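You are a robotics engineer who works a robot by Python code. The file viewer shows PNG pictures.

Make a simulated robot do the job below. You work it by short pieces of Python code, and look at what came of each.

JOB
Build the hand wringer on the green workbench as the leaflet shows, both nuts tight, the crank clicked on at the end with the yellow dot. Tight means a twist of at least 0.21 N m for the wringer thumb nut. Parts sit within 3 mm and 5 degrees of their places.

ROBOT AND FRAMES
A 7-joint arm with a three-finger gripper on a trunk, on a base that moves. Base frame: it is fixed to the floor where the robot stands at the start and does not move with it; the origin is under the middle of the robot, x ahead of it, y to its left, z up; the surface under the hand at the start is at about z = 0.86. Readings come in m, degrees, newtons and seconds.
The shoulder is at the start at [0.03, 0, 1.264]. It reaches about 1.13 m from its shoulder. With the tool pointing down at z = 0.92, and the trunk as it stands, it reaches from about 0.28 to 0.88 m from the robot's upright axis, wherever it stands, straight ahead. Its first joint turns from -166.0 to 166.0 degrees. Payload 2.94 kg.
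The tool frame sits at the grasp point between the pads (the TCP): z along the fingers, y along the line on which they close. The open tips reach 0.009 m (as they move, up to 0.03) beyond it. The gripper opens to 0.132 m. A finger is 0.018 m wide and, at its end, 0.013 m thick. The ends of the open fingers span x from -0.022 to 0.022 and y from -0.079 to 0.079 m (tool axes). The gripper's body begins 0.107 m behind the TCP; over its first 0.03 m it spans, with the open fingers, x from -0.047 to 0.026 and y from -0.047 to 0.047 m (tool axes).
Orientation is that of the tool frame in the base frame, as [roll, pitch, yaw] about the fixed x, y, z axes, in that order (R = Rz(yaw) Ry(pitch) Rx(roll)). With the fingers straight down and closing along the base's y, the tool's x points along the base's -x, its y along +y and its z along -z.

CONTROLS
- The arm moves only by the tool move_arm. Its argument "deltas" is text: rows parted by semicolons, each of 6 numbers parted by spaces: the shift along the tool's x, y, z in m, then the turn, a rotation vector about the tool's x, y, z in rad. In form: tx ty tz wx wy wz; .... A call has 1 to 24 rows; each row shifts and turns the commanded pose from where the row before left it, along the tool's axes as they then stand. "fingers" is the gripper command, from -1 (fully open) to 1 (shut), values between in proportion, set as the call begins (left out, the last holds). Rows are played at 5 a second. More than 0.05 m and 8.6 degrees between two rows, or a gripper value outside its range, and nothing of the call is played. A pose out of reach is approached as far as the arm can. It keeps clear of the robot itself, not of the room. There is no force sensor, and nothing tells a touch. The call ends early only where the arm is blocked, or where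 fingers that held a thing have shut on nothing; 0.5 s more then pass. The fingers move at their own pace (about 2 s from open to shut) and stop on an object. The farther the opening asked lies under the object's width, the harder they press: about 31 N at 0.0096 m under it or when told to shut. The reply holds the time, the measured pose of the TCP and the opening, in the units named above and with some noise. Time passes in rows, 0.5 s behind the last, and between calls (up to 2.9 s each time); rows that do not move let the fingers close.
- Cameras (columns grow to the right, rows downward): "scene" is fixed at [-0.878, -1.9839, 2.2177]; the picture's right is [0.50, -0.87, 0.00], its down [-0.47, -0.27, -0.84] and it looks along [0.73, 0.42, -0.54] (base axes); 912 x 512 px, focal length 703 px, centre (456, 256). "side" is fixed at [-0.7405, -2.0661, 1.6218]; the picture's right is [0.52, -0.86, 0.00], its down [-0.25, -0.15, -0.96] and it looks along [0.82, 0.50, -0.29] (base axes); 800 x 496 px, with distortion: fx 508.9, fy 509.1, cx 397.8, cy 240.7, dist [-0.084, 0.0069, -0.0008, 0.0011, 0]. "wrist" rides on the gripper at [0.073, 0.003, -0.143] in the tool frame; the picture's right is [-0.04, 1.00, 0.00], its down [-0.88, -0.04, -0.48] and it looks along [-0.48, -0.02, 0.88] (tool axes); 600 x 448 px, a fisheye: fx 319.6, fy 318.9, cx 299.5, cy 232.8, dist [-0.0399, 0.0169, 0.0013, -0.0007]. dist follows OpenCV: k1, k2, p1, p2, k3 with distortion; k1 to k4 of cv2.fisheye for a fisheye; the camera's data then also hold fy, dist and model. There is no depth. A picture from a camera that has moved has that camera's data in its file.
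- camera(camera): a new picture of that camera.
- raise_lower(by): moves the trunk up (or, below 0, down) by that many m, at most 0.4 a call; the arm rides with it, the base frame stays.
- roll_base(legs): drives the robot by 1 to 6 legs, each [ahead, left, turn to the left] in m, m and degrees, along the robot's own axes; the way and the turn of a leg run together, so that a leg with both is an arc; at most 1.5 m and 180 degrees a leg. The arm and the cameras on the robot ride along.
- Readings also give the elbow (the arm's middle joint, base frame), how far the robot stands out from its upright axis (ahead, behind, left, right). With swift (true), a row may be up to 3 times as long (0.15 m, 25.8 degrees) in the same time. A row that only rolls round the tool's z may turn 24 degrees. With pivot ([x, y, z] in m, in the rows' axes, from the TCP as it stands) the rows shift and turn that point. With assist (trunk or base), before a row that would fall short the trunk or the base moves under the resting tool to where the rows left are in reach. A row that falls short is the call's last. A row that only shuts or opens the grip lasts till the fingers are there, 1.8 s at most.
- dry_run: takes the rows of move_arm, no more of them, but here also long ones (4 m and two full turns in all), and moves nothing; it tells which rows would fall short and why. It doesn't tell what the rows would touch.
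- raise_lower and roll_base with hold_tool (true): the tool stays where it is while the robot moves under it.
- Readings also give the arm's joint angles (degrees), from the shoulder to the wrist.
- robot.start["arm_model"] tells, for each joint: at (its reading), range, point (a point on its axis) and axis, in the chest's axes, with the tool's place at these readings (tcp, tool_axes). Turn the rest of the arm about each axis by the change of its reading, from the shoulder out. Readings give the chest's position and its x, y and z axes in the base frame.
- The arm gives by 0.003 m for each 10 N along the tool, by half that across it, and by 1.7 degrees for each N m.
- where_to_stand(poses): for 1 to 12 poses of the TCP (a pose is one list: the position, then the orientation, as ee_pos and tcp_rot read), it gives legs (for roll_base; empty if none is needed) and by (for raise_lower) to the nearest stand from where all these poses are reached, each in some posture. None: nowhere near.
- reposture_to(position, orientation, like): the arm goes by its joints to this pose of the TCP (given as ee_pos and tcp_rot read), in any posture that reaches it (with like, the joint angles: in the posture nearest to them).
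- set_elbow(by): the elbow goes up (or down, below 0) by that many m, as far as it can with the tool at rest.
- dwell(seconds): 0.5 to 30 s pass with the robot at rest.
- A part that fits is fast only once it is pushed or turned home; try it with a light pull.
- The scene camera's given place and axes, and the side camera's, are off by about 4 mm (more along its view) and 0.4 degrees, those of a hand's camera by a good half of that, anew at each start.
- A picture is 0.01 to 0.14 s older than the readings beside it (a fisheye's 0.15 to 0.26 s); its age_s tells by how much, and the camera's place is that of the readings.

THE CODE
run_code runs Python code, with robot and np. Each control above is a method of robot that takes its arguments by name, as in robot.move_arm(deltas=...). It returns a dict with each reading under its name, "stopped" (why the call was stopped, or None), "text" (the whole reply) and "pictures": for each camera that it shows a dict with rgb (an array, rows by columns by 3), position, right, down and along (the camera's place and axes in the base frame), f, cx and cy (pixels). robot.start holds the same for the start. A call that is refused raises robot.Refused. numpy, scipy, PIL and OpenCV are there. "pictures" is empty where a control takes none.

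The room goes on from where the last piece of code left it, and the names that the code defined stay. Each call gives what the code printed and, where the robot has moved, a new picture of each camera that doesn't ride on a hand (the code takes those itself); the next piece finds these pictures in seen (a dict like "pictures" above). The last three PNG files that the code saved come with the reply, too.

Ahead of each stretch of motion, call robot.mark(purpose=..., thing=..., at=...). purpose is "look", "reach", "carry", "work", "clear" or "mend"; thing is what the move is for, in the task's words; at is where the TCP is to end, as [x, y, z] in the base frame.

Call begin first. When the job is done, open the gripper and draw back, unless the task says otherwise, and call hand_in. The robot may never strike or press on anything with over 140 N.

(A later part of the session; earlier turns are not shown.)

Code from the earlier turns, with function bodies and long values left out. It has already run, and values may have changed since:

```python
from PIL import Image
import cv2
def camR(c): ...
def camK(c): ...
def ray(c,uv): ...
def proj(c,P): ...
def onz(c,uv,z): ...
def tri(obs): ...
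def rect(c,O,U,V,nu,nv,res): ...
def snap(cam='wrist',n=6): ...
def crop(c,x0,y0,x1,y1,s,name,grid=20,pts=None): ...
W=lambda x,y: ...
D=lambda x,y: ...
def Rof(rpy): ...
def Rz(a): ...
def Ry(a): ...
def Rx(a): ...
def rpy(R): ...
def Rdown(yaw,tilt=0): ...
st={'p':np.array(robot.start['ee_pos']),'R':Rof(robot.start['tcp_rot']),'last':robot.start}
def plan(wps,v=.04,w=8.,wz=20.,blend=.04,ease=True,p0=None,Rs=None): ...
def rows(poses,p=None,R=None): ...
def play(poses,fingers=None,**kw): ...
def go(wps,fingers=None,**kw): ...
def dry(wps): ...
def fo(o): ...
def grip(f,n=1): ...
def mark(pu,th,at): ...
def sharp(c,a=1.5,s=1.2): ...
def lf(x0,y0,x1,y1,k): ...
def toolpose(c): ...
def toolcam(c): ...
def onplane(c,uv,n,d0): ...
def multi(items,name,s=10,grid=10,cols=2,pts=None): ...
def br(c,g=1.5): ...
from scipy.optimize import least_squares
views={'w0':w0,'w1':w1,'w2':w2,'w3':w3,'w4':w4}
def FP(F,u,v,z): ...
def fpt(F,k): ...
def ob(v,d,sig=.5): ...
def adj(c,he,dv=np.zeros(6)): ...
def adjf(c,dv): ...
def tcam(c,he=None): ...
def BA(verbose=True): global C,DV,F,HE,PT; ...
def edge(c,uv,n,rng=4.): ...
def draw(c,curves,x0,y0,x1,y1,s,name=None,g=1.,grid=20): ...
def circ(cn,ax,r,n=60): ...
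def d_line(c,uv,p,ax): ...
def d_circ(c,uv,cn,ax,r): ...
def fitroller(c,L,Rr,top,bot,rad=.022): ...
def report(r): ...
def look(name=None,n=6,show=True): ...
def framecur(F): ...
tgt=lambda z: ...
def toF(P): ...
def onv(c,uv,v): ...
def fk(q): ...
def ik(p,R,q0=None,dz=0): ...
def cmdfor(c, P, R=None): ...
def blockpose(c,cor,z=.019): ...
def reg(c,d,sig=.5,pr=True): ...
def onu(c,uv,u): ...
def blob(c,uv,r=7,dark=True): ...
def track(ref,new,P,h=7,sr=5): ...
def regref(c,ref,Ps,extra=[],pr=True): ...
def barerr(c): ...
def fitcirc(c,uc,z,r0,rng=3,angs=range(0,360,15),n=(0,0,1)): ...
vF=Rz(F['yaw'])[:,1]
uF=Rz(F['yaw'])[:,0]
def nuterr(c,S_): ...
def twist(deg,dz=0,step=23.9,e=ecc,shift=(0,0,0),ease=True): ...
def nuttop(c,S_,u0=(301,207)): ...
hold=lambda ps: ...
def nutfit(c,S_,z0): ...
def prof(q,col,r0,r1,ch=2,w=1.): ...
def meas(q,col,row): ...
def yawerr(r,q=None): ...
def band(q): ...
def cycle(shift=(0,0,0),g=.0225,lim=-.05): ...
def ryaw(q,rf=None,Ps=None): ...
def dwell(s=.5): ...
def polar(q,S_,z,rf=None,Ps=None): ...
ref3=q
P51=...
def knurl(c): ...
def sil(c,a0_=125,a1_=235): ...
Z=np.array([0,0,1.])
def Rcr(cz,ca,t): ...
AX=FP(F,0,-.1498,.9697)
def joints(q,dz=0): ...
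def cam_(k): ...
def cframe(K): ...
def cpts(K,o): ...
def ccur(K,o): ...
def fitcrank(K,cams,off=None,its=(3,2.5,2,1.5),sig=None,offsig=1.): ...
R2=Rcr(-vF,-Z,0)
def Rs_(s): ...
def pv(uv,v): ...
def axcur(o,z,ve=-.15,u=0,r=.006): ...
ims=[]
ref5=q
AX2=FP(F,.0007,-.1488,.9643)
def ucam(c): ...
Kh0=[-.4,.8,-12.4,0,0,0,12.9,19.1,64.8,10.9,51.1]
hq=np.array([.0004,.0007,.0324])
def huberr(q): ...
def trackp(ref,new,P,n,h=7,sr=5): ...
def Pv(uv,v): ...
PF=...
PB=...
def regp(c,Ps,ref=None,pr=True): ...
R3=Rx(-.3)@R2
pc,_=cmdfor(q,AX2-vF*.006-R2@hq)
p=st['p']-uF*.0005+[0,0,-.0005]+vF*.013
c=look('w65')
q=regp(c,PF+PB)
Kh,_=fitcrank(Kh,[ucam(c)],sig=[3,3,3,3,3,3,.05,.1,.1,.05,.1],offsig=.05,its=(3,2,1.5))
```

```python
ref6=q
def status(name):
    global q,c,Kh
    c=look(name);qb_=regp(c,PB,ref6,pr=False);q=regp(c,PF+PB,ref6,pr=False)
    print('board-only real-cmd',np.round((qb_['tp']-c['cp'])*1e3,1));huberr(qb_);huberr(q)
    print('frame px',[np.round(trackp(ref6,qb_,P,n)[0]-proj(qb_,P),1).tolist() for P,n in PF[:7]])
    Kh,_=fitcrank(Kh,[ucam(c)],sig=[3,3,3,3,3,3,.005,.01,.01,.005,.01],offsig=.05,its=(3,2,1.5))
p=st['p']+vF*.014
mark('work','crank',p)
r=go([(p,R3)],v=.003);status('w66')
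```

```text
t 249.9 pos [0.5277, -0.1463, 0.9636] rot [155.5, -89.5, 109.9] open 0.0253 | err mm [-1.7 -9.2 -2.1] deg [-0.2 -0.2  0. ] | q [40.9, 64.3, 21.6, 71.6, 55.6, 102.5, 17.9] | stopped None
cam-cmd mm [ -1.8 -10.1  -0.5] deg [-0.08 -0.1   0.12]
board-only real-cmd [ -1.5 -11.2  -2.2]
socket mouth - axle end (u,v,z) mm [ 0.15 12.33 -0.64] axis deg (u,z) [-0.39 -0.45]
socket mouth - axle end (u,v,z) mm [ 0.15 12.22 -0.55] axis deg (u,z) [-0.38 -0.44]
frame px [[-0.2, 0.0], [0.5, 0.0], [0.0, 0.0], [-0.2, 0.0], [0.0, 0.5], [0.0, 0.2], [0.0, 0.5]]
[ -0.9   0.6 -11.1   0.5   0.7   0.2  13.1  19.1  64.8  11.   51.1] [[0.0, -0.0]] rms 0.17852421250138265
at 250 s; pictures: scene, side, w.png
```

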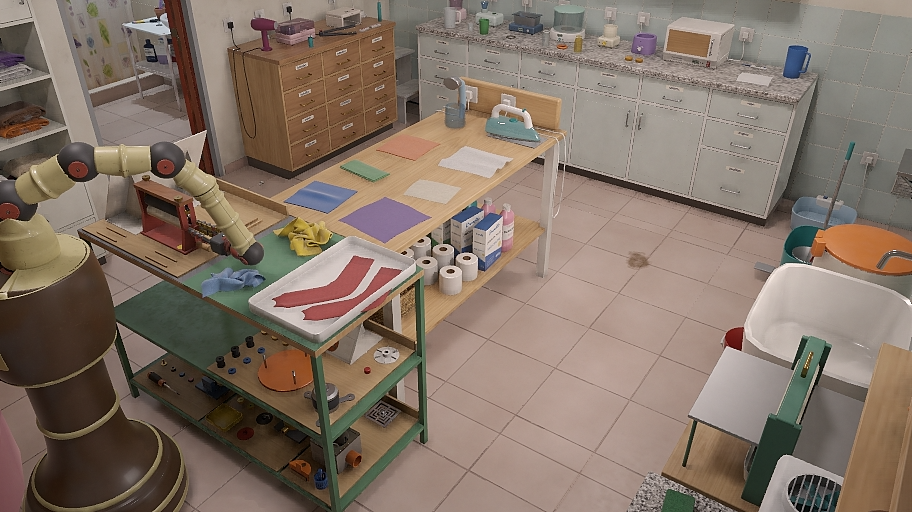

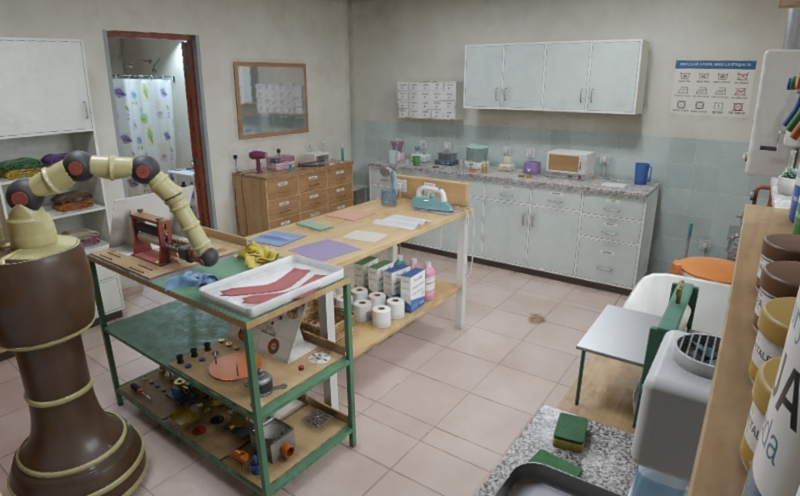

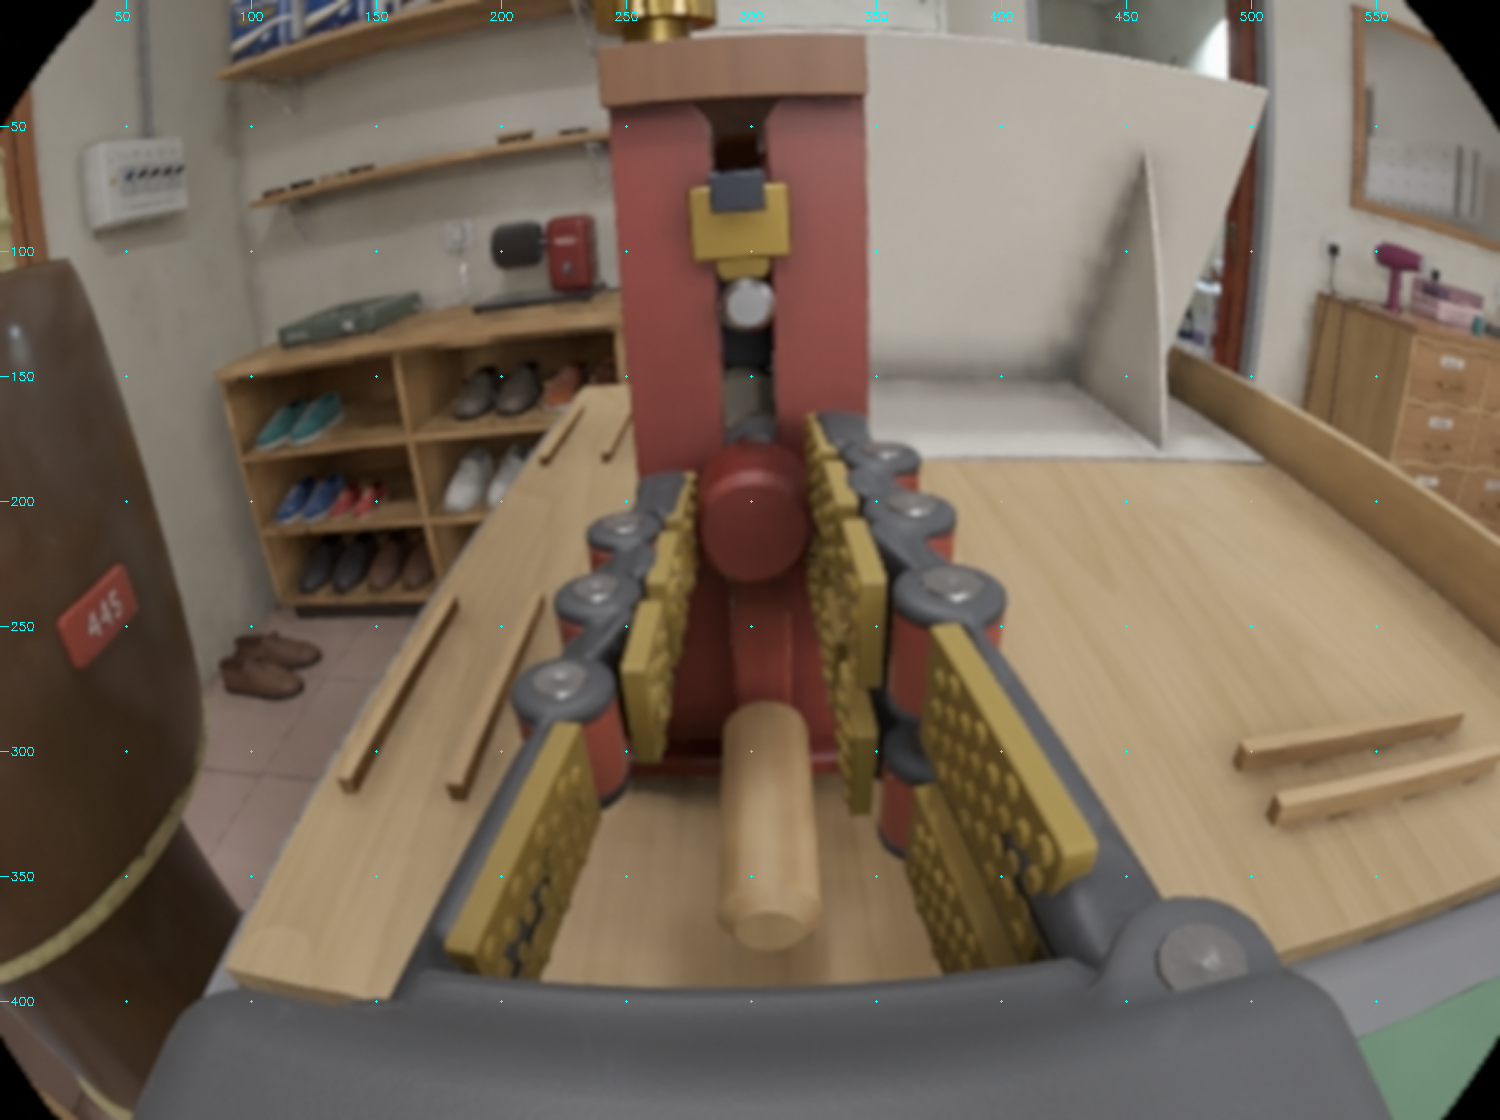

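```python
p=st['p']+vF*.005
mark('work','crank',p)
r=go([(p,R3)],v=.002);status('w67')
```

```text
t 251.0 pos [0.527, -0.1456, 0.9641] rot [138.6, -89.4, 126.8] open 0.0248 | err mm [ -2.8 -13.4  -1.6] deg [-0.2 -0.4  0. ] | q [40.6, 63.9, 21.8, 72.0, 55.8, 102.2, 17.6] | stopped None
cam-cmd mm [ -2.4 -12.6   0.1] deg [-0.1  -0.41  0.14]
board-only real-cmd [ -1.8 -14.1  -1.3]
socket mouth - axle end (u,v,z) mm [ 0.18 14.44  0.23] axis deg (u,z) [-0.29 -0.43]
socket mouth - axle end (u,v,z) mm [ 0.38 14.4   0.33] axis deg (u,z) [-0.32 -0.44]
frame px [[-0.8, 0.5], [-0.2, 0.0], [-0.5, 0.2], [-0.8, 0.0], [-0.5, 0.2], [-0.5, 0.0], [-0.2, 0.8]]
[-0.   0.8 -8.8  0.2  0.8  0.1 13.1 19.1 64.8 11.  51.1] [[0.0, 0.0]] rms 0.214499569061529
at 251 s; pictures: scene, side, w.png
```

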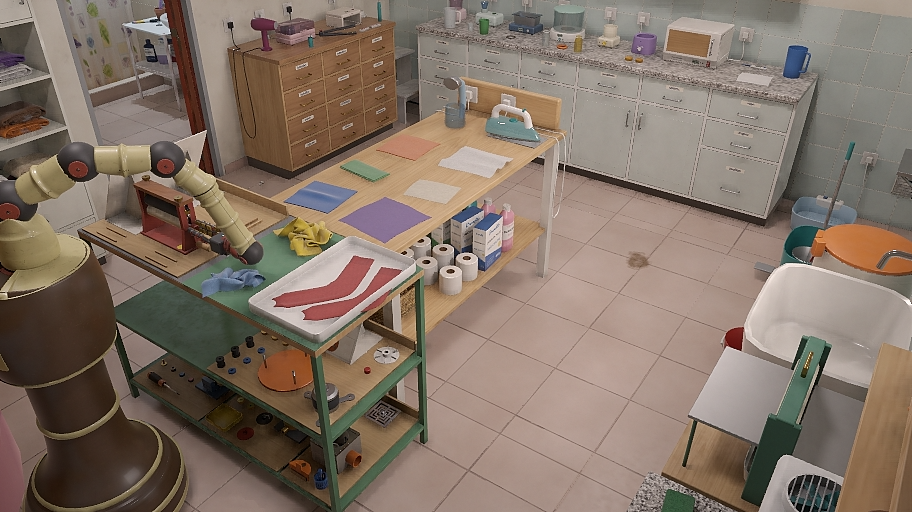

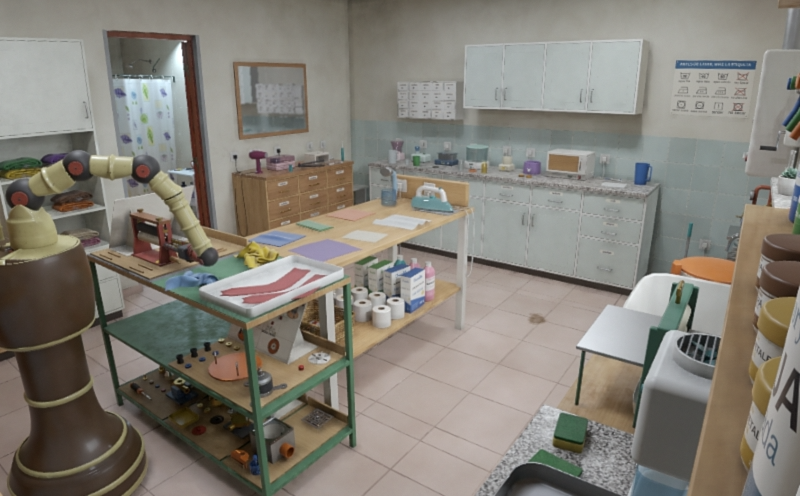

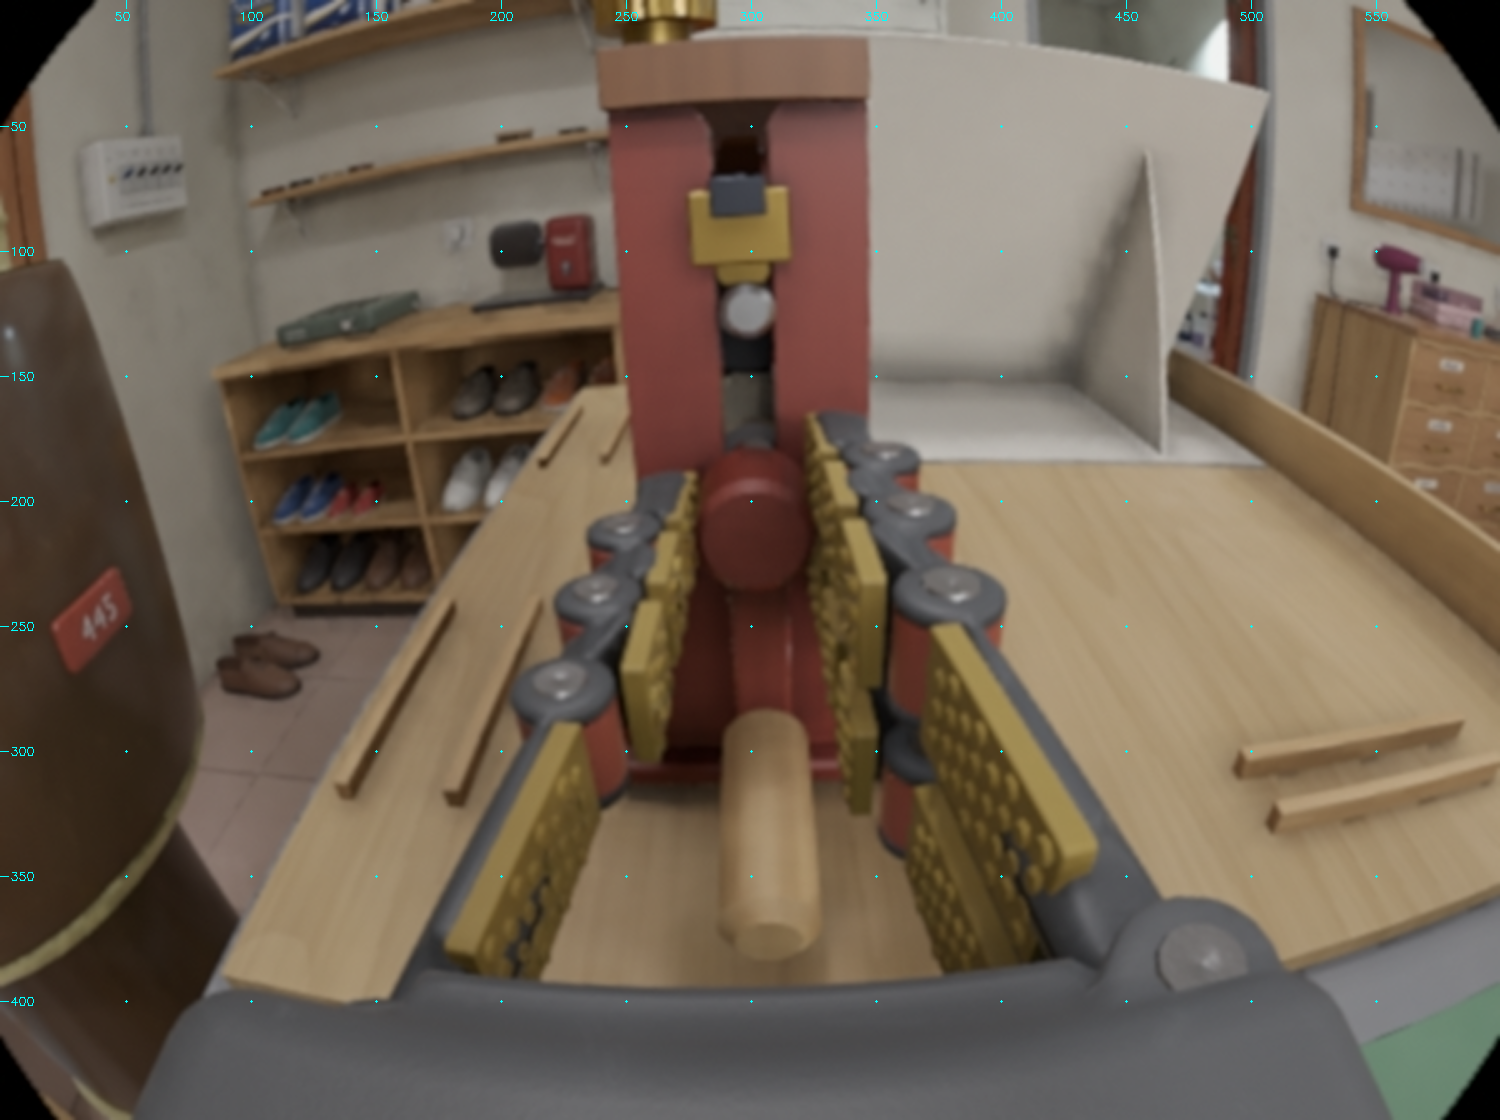

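```python
p=st['p']-vF*.0168
mark('work','crank',p)
r=go([(p,R3)],v=.004);dwell(.5);status('w68')
```

```text
t 252.6 pos [0.5276, -0.1529, 0.9638] rot [99.0, -89.9, 166.2] open 0.0248 | err mm [-0.9 -4.  -1.9] deg [ 0.3 -0.1 -0.2] | q [41.5, 65.0, 21.2, 70.8, 55.4, 103.4, 18.4] | stopped None
t 253.1 pos [0.5277, -0.1525, 0.9638] rot [125.4, -89.8, 139.8] open 0.0248 | err mm [-0.8 -3.6 -1.9] deg [ 0.2 -0.2 -0.2] | q [41.5, 64.9, 21.2, 70.8, 55.4, 103.4, 18.4] | stopped None
cam-cmd mm [-1.  -4.4  0.3] deg [ 0.24 -0.12  0.05]
board-only real-cmd [-0.6 -4.8 -1. ]
socket mouth - axle end (u,v,z) mm [0.7  6.99 0.7 ] axis deg (u,z) [-0.17 -0.19]
socket mouth - axle end (u,v,z) mm [0.59 7.05 0.7 ] axis deg (u,z) [-0.15 -0.21]
frame px [[0.0, 0.0], [0.2, 0.8], [0.2, 0.0], [0.2, 0.0], [0.0, 0.0], [0.2, -0.8], [0.5, -0.2]]
[ 0.2  0.8 -8.6  0.3  0.6  0.3 13.1 19.1 64.8 11.  51.1] [[-0.0, 0.0]] rms 0.12665250838914638
at 253 s; pictures: scene, side, w.png
```

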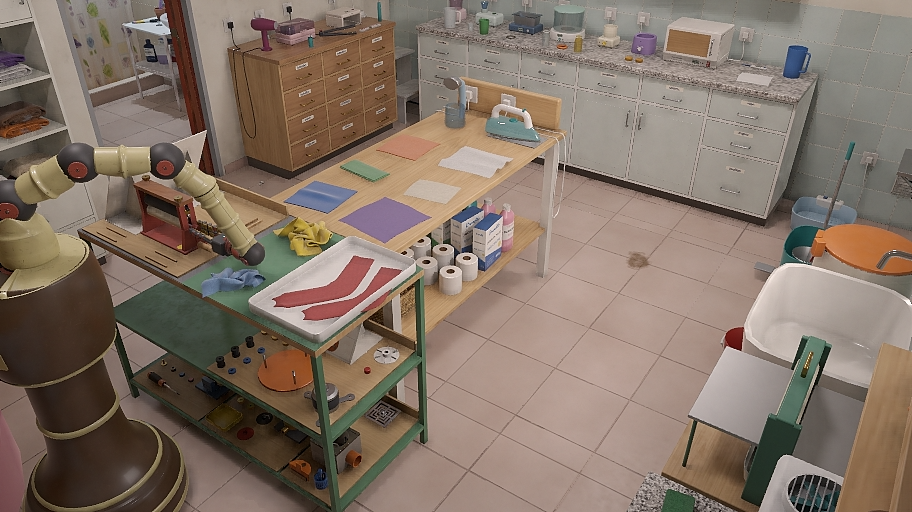

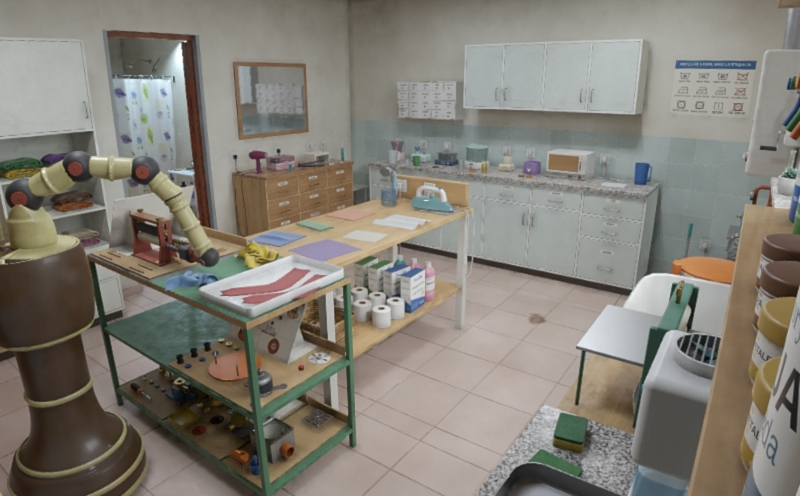

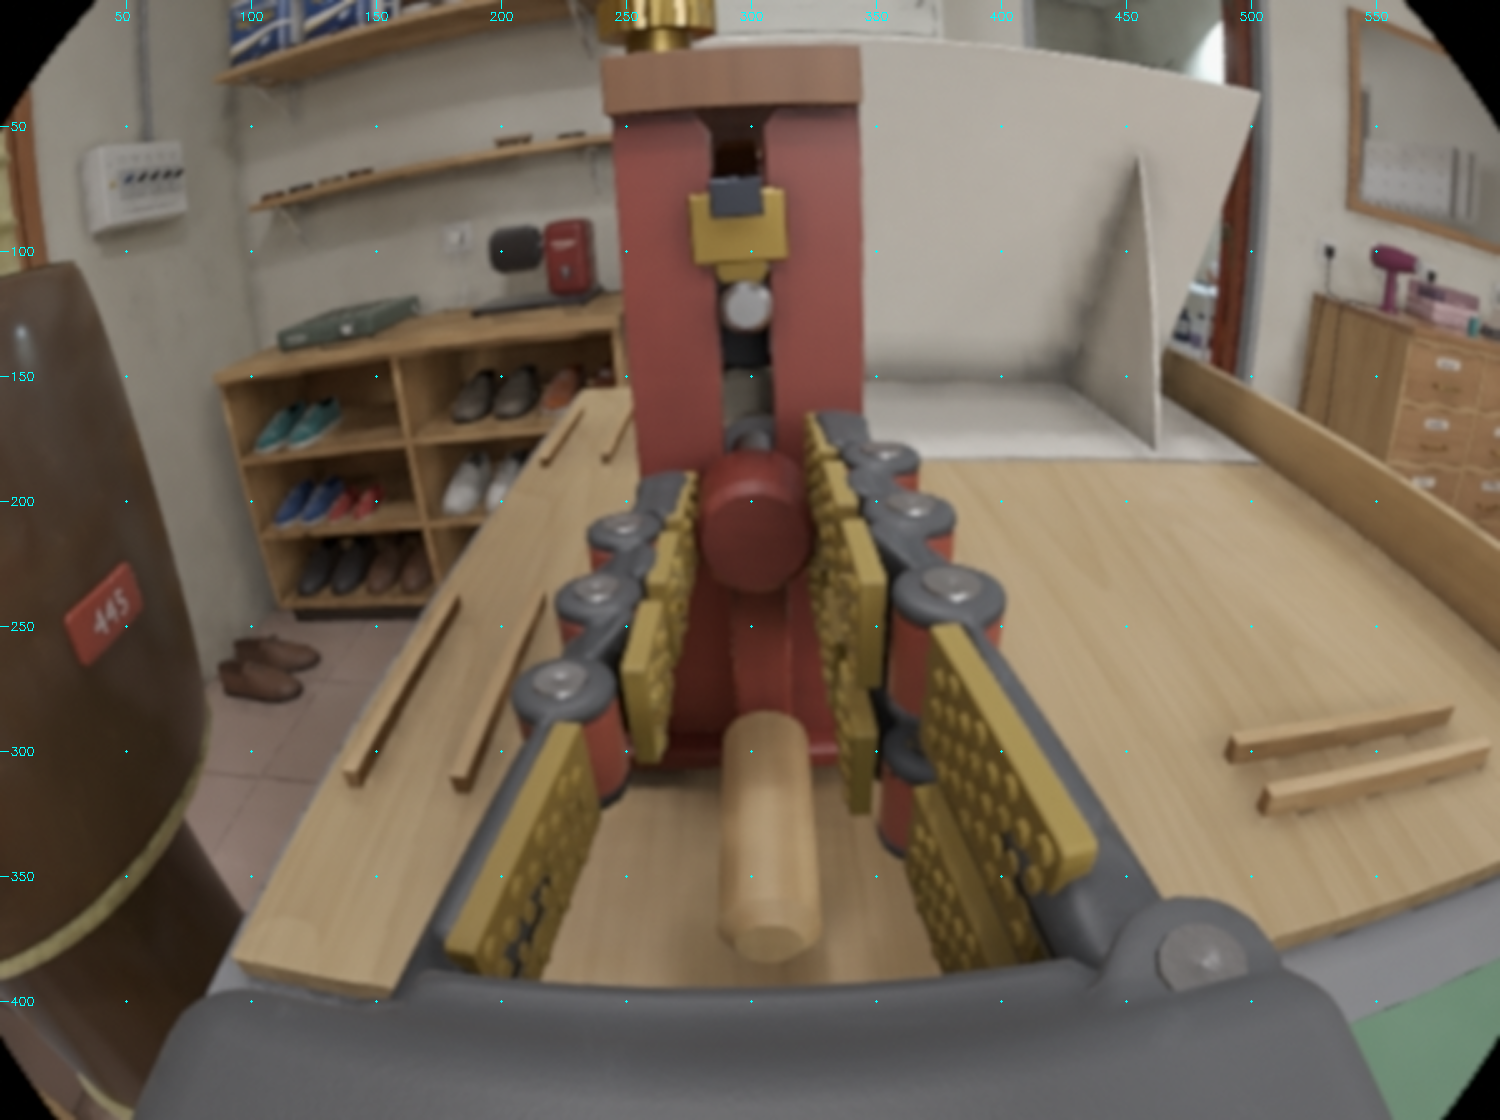

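```python
print(st['last']['text'])
print(list(views)[:8])
multi([(br(views[k],1.6),280,135,325,195) for k in ('w63','w64','w65','w66','w67','w68')],'z.png',10,5,cols=3)
multi([(views[k],0,0,600,448) for k in ('w1','w2','w3')],'z0.png',1.5,50,cols=2)
```

```text
clock: 253.1
ee_pos: [0.5277, -0.1525, 0.9638]
tcp_rot: [125.4, -89.8, 139.8]
opening: 0.0248
joint angles: [41.5, 64.9, 21.2, 70.8, 55.4, 103.4, 18.4]
elbow: [0.351, -0.2843, 1.3356]
trunk travel left (down, up): [-0.327, 0.213]
robot x, y, heading: [0.0024, -0.001, 0.0]
stands out: [0.564, 0.27, 0.27, 0.47]
chest position: [0.0069, -0.0027, 1.263]
chest axes: [[1.0, 0.0, -0.0051], [0.0, 1.0, 0.0027], [0.0051, -0.0027, 1.0]]
['w0', 'w1', 'w2', 'w3', 'w4', 'w5', 'w6', 'w7']
at 253 s; pictures: z.png, z0.png
```

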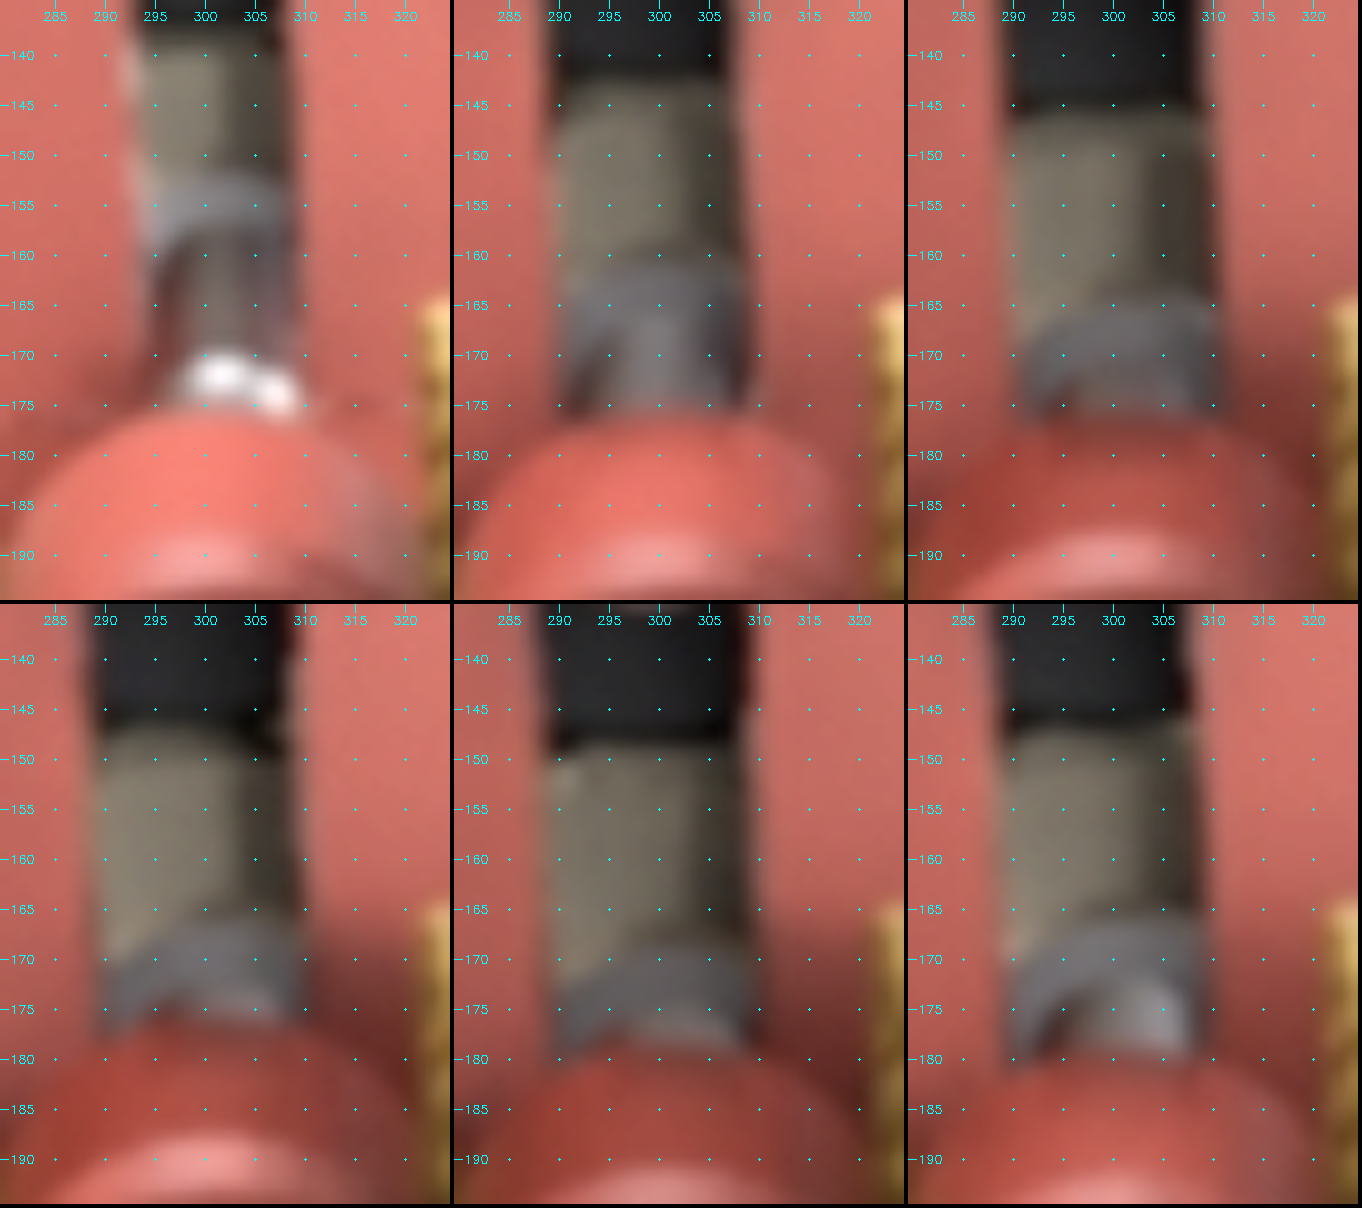

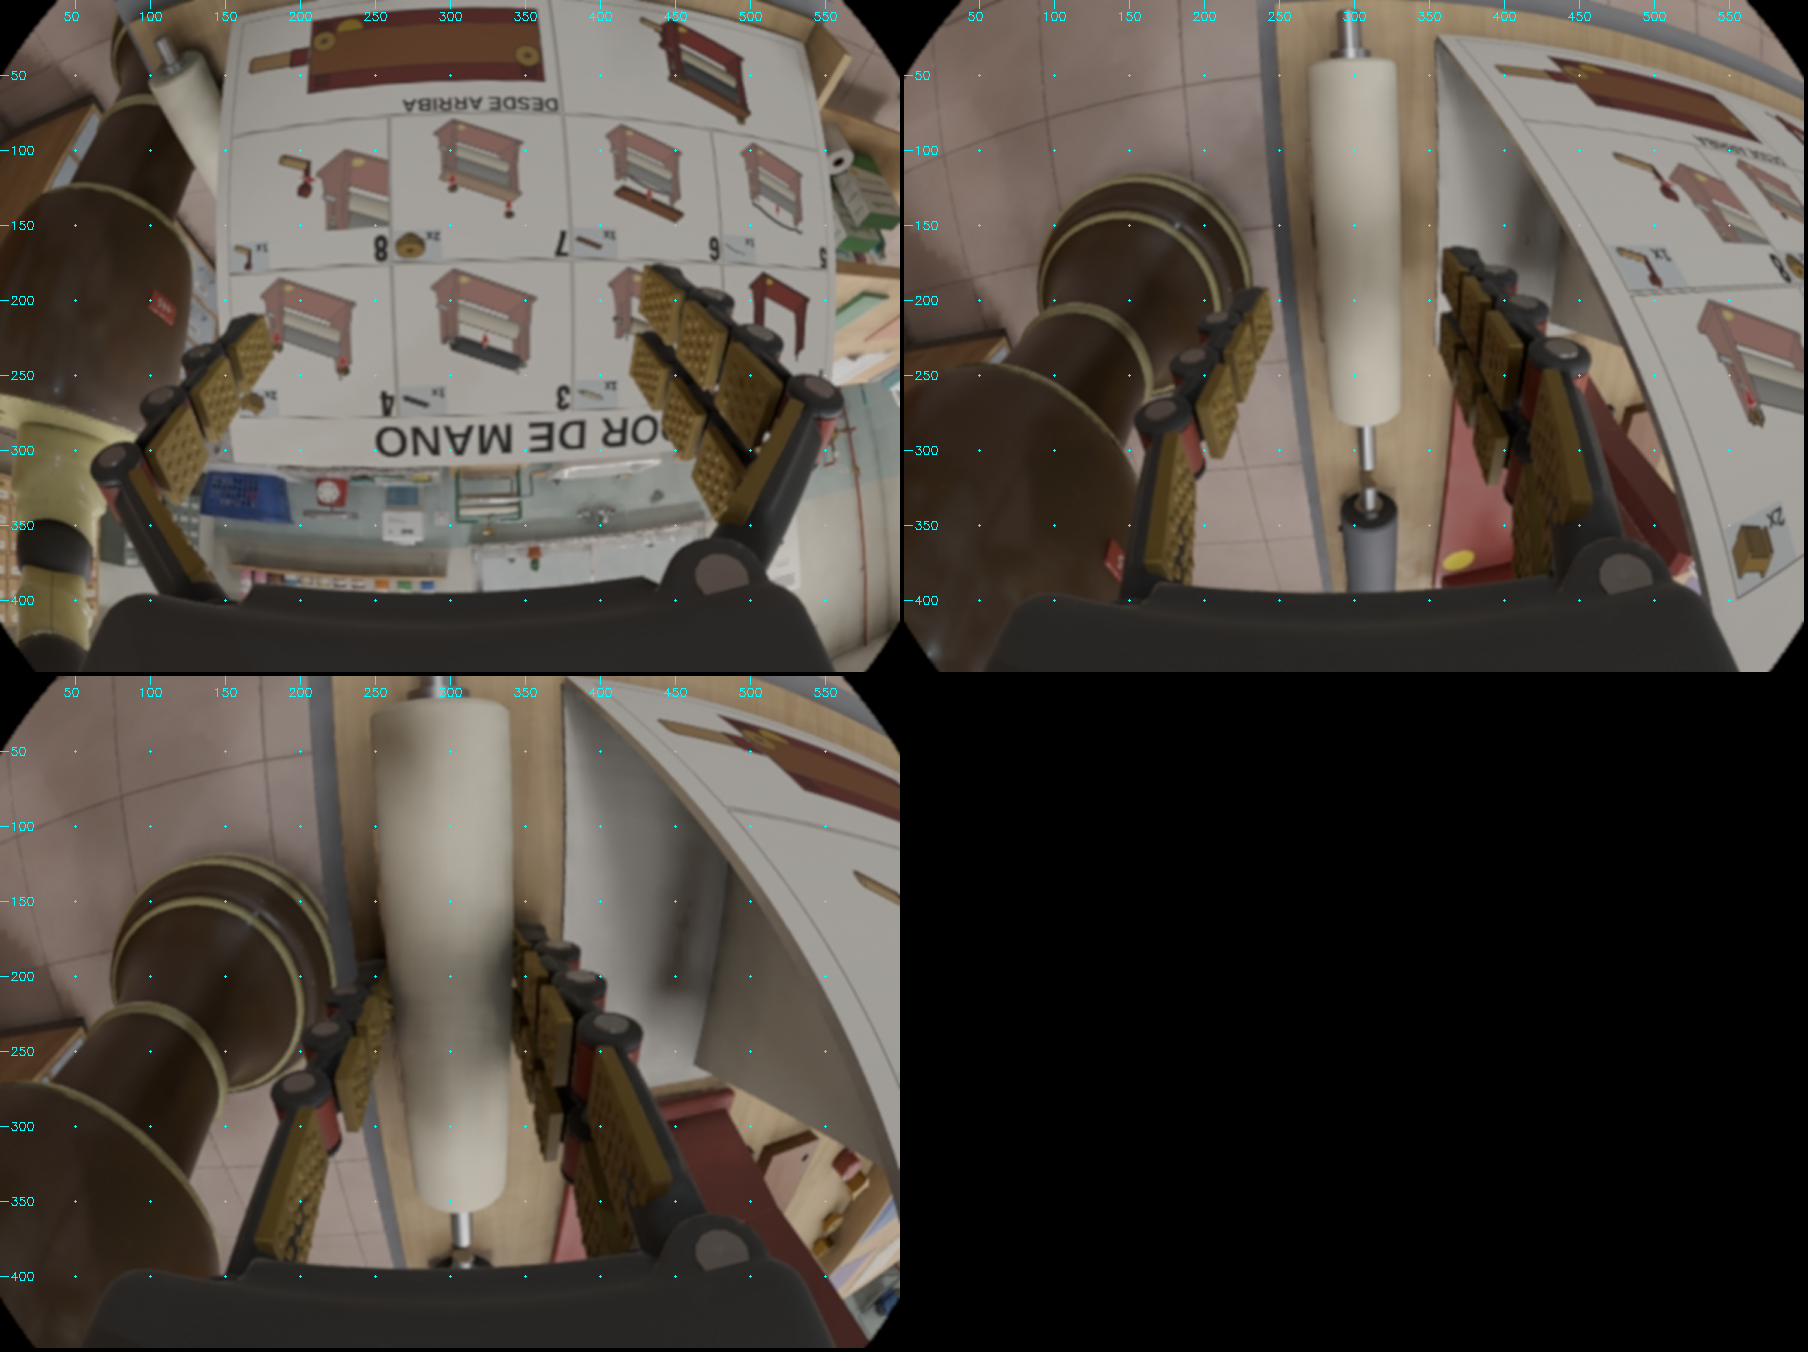

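```python
def pin(c,uv,f,w,h,rot=180):
    d=ray(c,uv);r_=np.array(c['right']);r_=r_-d*(r_@d);r_/=np.linalg.norm(r_);dn=np.cross(d,r_)
    X,Y=np.meshgrid(np.arange(w)-w/2,np.arange(h)-h/2)
    if rot==180: X,Y=-X,-Y
    P=np.array(c['position'])+d+(X.ravel()[:,None]*r_+Y.ravel()[:,None]*dn)/f;m=proj(c,P).reshape(h,w,2).astype(np.float32)
    return np.clip(cv2.remap(c['rgb'].astype(np.float32),m[...,0],m[...,1],cv2.INTER_CUBIC)*1.5,0,255).astype(np.uint8)
v1=views['w1']
Image.fromarray(np.vstack([pin(v1,(262,38),2200,1600,600),np.hstack([pin(v1,(215,125),3000,800,700),pin(v1,(460,45),2500,800,700)])])).save('z.png')
```

```text
at 253 s; pictures: z.png
```

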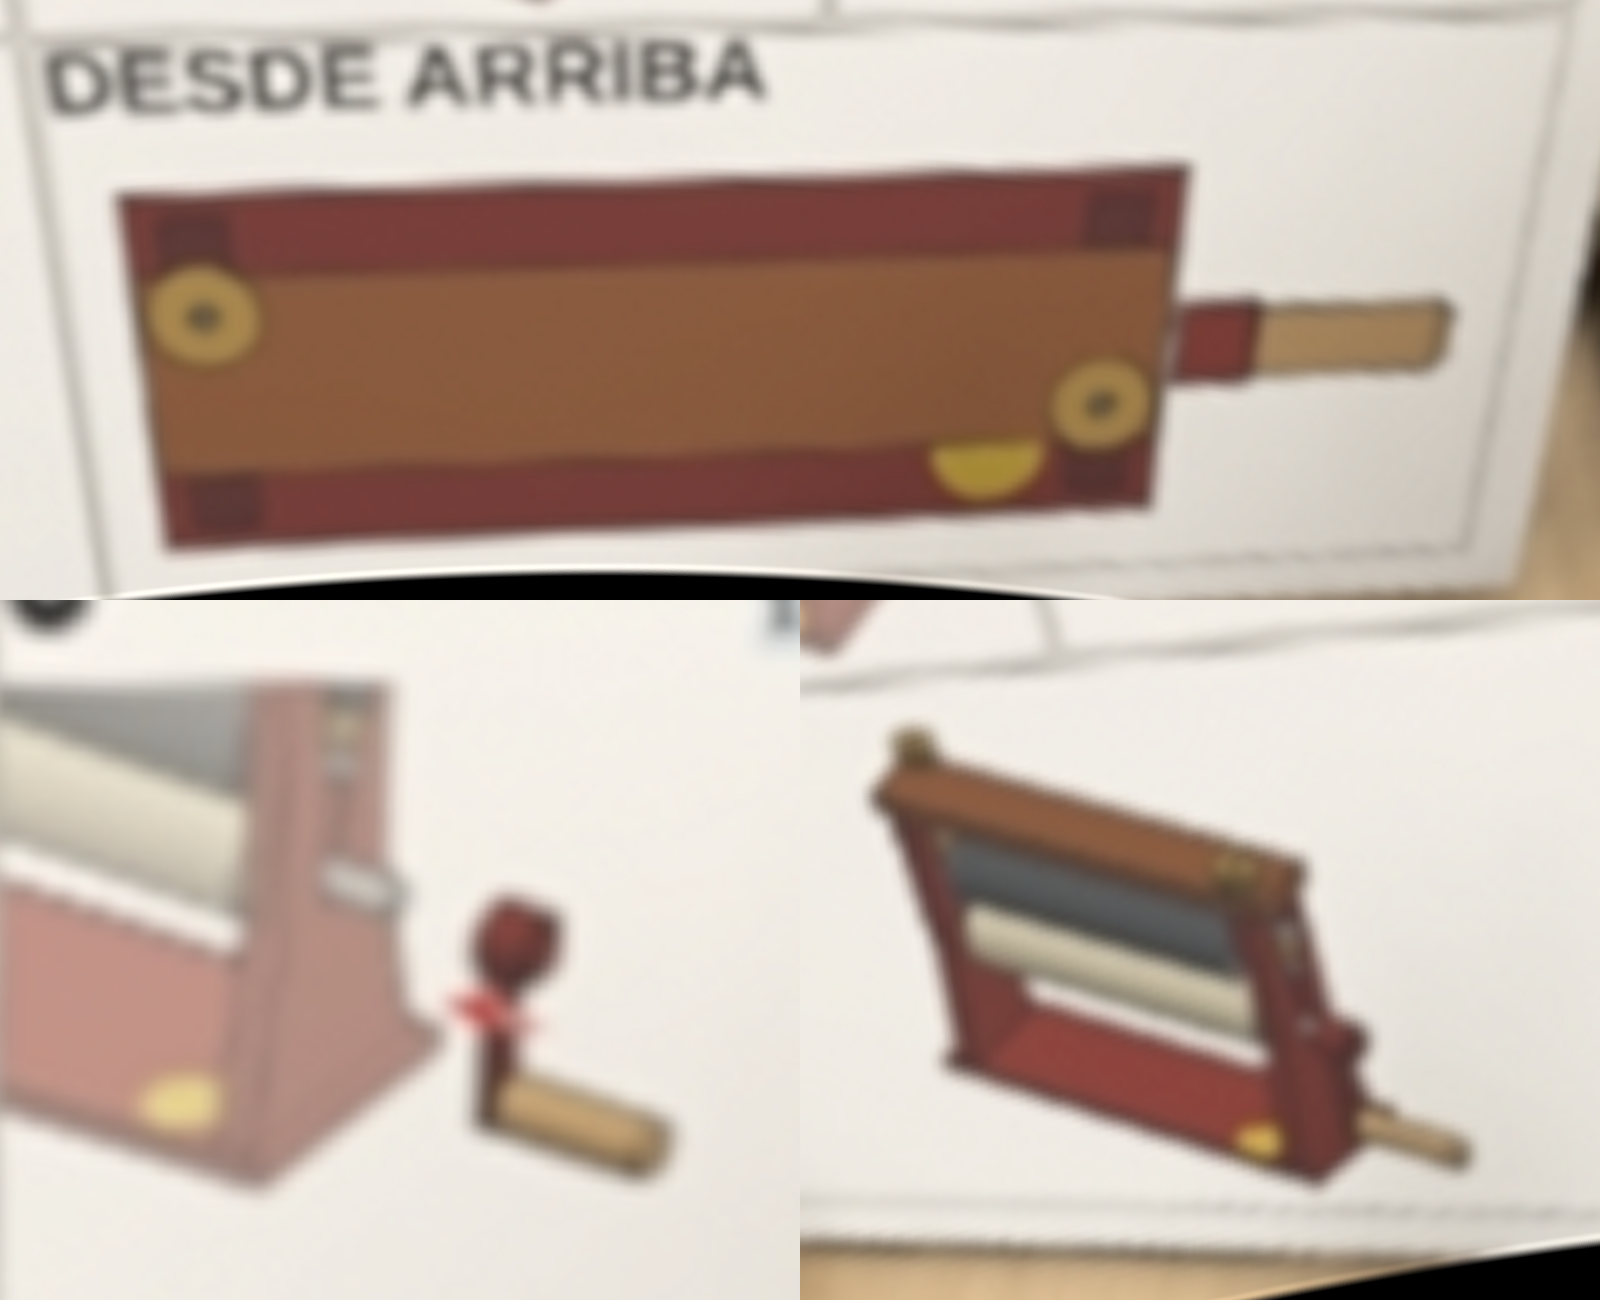

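```python
O={'rA':dict(w56=(665,105),w57=(582,155),w59=(562,187),w63=(418,683),w64=(368,744),w66=(345,781)),
'rB':dict(w56=(680,189),w57=(628,224),w59=(612,246),w63=(513,682),w64=(472,750),w66=(455,788)),
'rA2':dict(w56=(928,81),w57=(815,36),w59=(765,31),w63=(497,552),w66=(455,599)),
'rB2':dict(w56=(938,163),w57=(857,110),w59=(822,97),w66=(542,597)),
'bcr':dict(w56=(505,108),w57=(440,215),w59=(432,268),w63=(317,829),w64=(252,924),w66=(228,967)),
's1':dict(w51=(670,55),w56=(697,662),w63=(1168,655),w64=(1216,717),w66=(1240,748)),
's2':dict(w51=(720,35),w63=(1196,692),w64=(1248,765),w66=(1275,800)),
'gf':dict(w51=(150,168),w56=(1190,738),w57=(1325,578),w59=(1367,492),w63=(1124,428),w66=(1165,448)),
'bR1':dict(w51=(750,395),w52=(743,268),w56=(715,663),w57=(785,665),w59=(822,657),w63=(837,94),w64=(854,54),w66=(866,35)),
'bR2':dict(w56=(685,462),w59=(688,483),w63=(643,103),w64=(611,66),w66=(597,46))}
del O['s1']['w56'];O['s2']['w56']=(697,662)
ims=[]
for k,d in O.items():
    row=[]
    for v,xy in d.items():
        u=W(*xy);M=np.float32([[8,0,80-8*u[0]],[0,8,80-8*u[1]]]);im=cv2.warpAffine(np.clip(views[v]['rgb']*1.3,0,255).astype(np.uint8),M,(160,160),flags=cv2.INTER_CUBIC);cv2.circle(im,(80,80),2,(0,255,0),-1);cv2.putText(im,k+' '+v,(2,12),0,.45,(0,255,255));row.append(im)
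    ims.append(np.hstack(row+[np.zeros((160,160,3),np.uint8)]*(8-len(row))))
Image.fromarray(np.vstack(ims)).save('z.png')
```

```text
at 253 s; pictures: z.png
```

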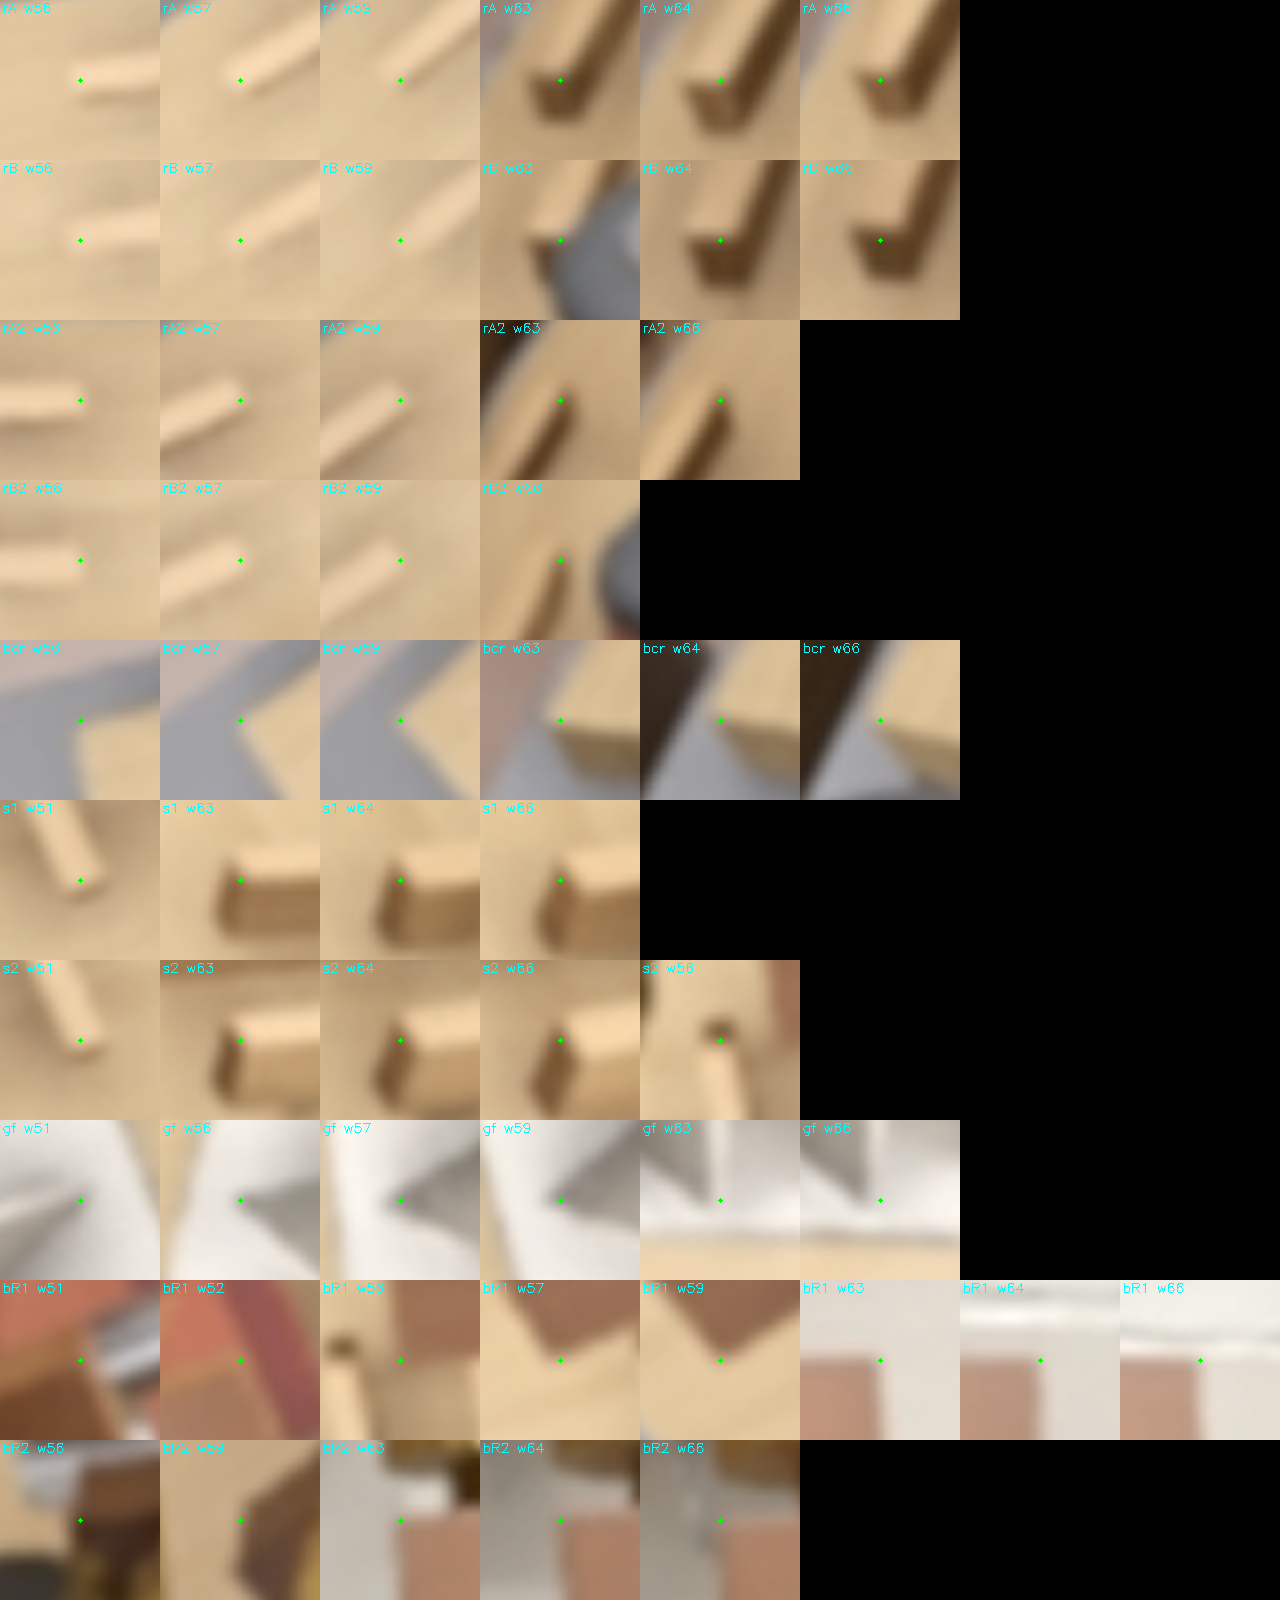

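```python
fix={('rA','w56'):(-8,-3),('rA','w57'):(-8,0),('rA','w59'):(-8,-3),('rA','w63'):(-5,-3),('rA','w64'):(-8,6),('rA','w66'):(0,-3),('rB','w56'):(-10,-5),('rB','w57'):(-8,0),('rB','w59'):(5,-3),('rB','w63'):(-6,0),('rB','w64'):(-5,3),('rB','w66'):(-2,-9),
('bcr','w56'):(-4,4),('bcr','w57'):(-3,0),('bcr','w59'):(-2,0),('bcr','w63'):(-14,2),('bcr','w64'):(-8,0),('bcr','w66'):(-12,0),('s1','w51'):(8,2),('s1','w63'):(0,-14),('s1','w64'):(6,-8),('s1','w66'):(8,-6),('s2','w51'):(7,4),('s2','w63'):(0,-8),('s2','w64'):(9,-9),('s2','w66'):(10,-4),('s2','w56'):(0,5),
('gf','w51'):(8,-3),('gf','w56'):(-8,0),('gf','w57'):(-18,6),('gf','w59'):(-16,0),('gf','w63'):(-8,12),('gf','w66'):(-12,12),('bR1','w51'):(3,-3),('bR1','w52'):(10,-5),('bR1','w56'):(-2,0),('bR1','w57'):(-8,0),('bR2','w56'):(-8,3),('bR2','w63'):(-5,0),('bR2','w64'):(-2,0),('bR2','w66'):(0,2)}
del O['bR2']['w59']
obs=[(v,k,W(*xy)+np.array(fix.get((k,v),(0,0)))/8) for k,d in O.items() for v,xy in d.items()]
obs+=[('w51','ax',np.array([327.3,149.])),('w52','ax',np.array([326.8,116.2])),('w56','ax',np.array([266.6,177.5]))]
vn=sorted({o[0] for o in obs});pn=sorted({o[1] for o in obs})
P0=np.array([tri([(adj(views[v],HE),uv) for v,k,uv in obs if k==n])[0] for n in pn])
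def un(x): return {v:adj(views[v],HE,x[6*i:6*i+6]) for i,v in enumerate(vn)},dict(zip(pn,P0+x[6*len(vn):].reshape(-1,3)*1e-3))
def res(x):
    Cq,P=un(x);return np.r_[np.concatenate([(proj(Cq[v],P[k])-uv)/.5 for v,k,uv in obs]),x[:6*len(vn)]/np.tile([1,1,1,.1,.1,.1],len(vn))]
s=least_squares(res,np.zeros(6*len(vn)+3*len(pn)),loss='soft_l1',f_scale=2);Cq,Pq=un(s.x)
for k in pn: print(k,np.round(toF(Pq[k]),4))
for i,v in enumerate(vn): print(v,np.round(s.x[6*i:6*i+6],2))
print(np.round(np.abs(s.fun[:2*len(obs)]*.5).mean(),2))
print('hub outer face when pressed',np.round(toF(Cq['w66']['tp']+Cq['w66']['tR']@[.0009,.0006,.0111]),4))
```

```text
ax [-0.     -0.1492  0.9656]
bR1 [ 0.0284 -0.1319  1.0707]
bR2 [-0.0291 -0.1308  1.071 ]
bcr [-0.1513 -0.2158  0.867 ]
gf [0.2715 0.1529 0.8733]
rA [-0.1357 -0.1401  0.8752]
rA2 [-0.1351 -0.0202  0.8735]
rB [-0.0957 -0.1391  0.8744]
rB2 [-0.094  -0.02    0.8734]
s1 [ 0.1564 -0.1434  0.8784]
s2 [ 0.1569 -0.1689  0.8779]
w51 [ 0.92 -0.38 -0.26 -0.05 -0.01 -0.08]
w52 [ 0.23 -0.13  0.03 -0.03 -0.01  0.01]
w56 [ 0.07 -0.24 -0.58 -0.01 -0.06 -0.  ]
w57 [ 0.36  1.02 -0.24 -0.01  0.06  1.03]
w59 [-1.19 -0.28  0.32  0.05  0.01 -0.08]
w63 [-0.51  0.07  0.8   0.06  0.02 -0.05]
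w64 [ 0.13 -0.66  1.04 -0.02  0.05 -0.01]
w66 [-0.1   0.71 -1.1   0.03 -0.07  0.02]
0.22
hub outer face when pressed [ 0.0005 -0.1559  0.965 ]
at 253 s; pictures: none, as the robot has not moved
```

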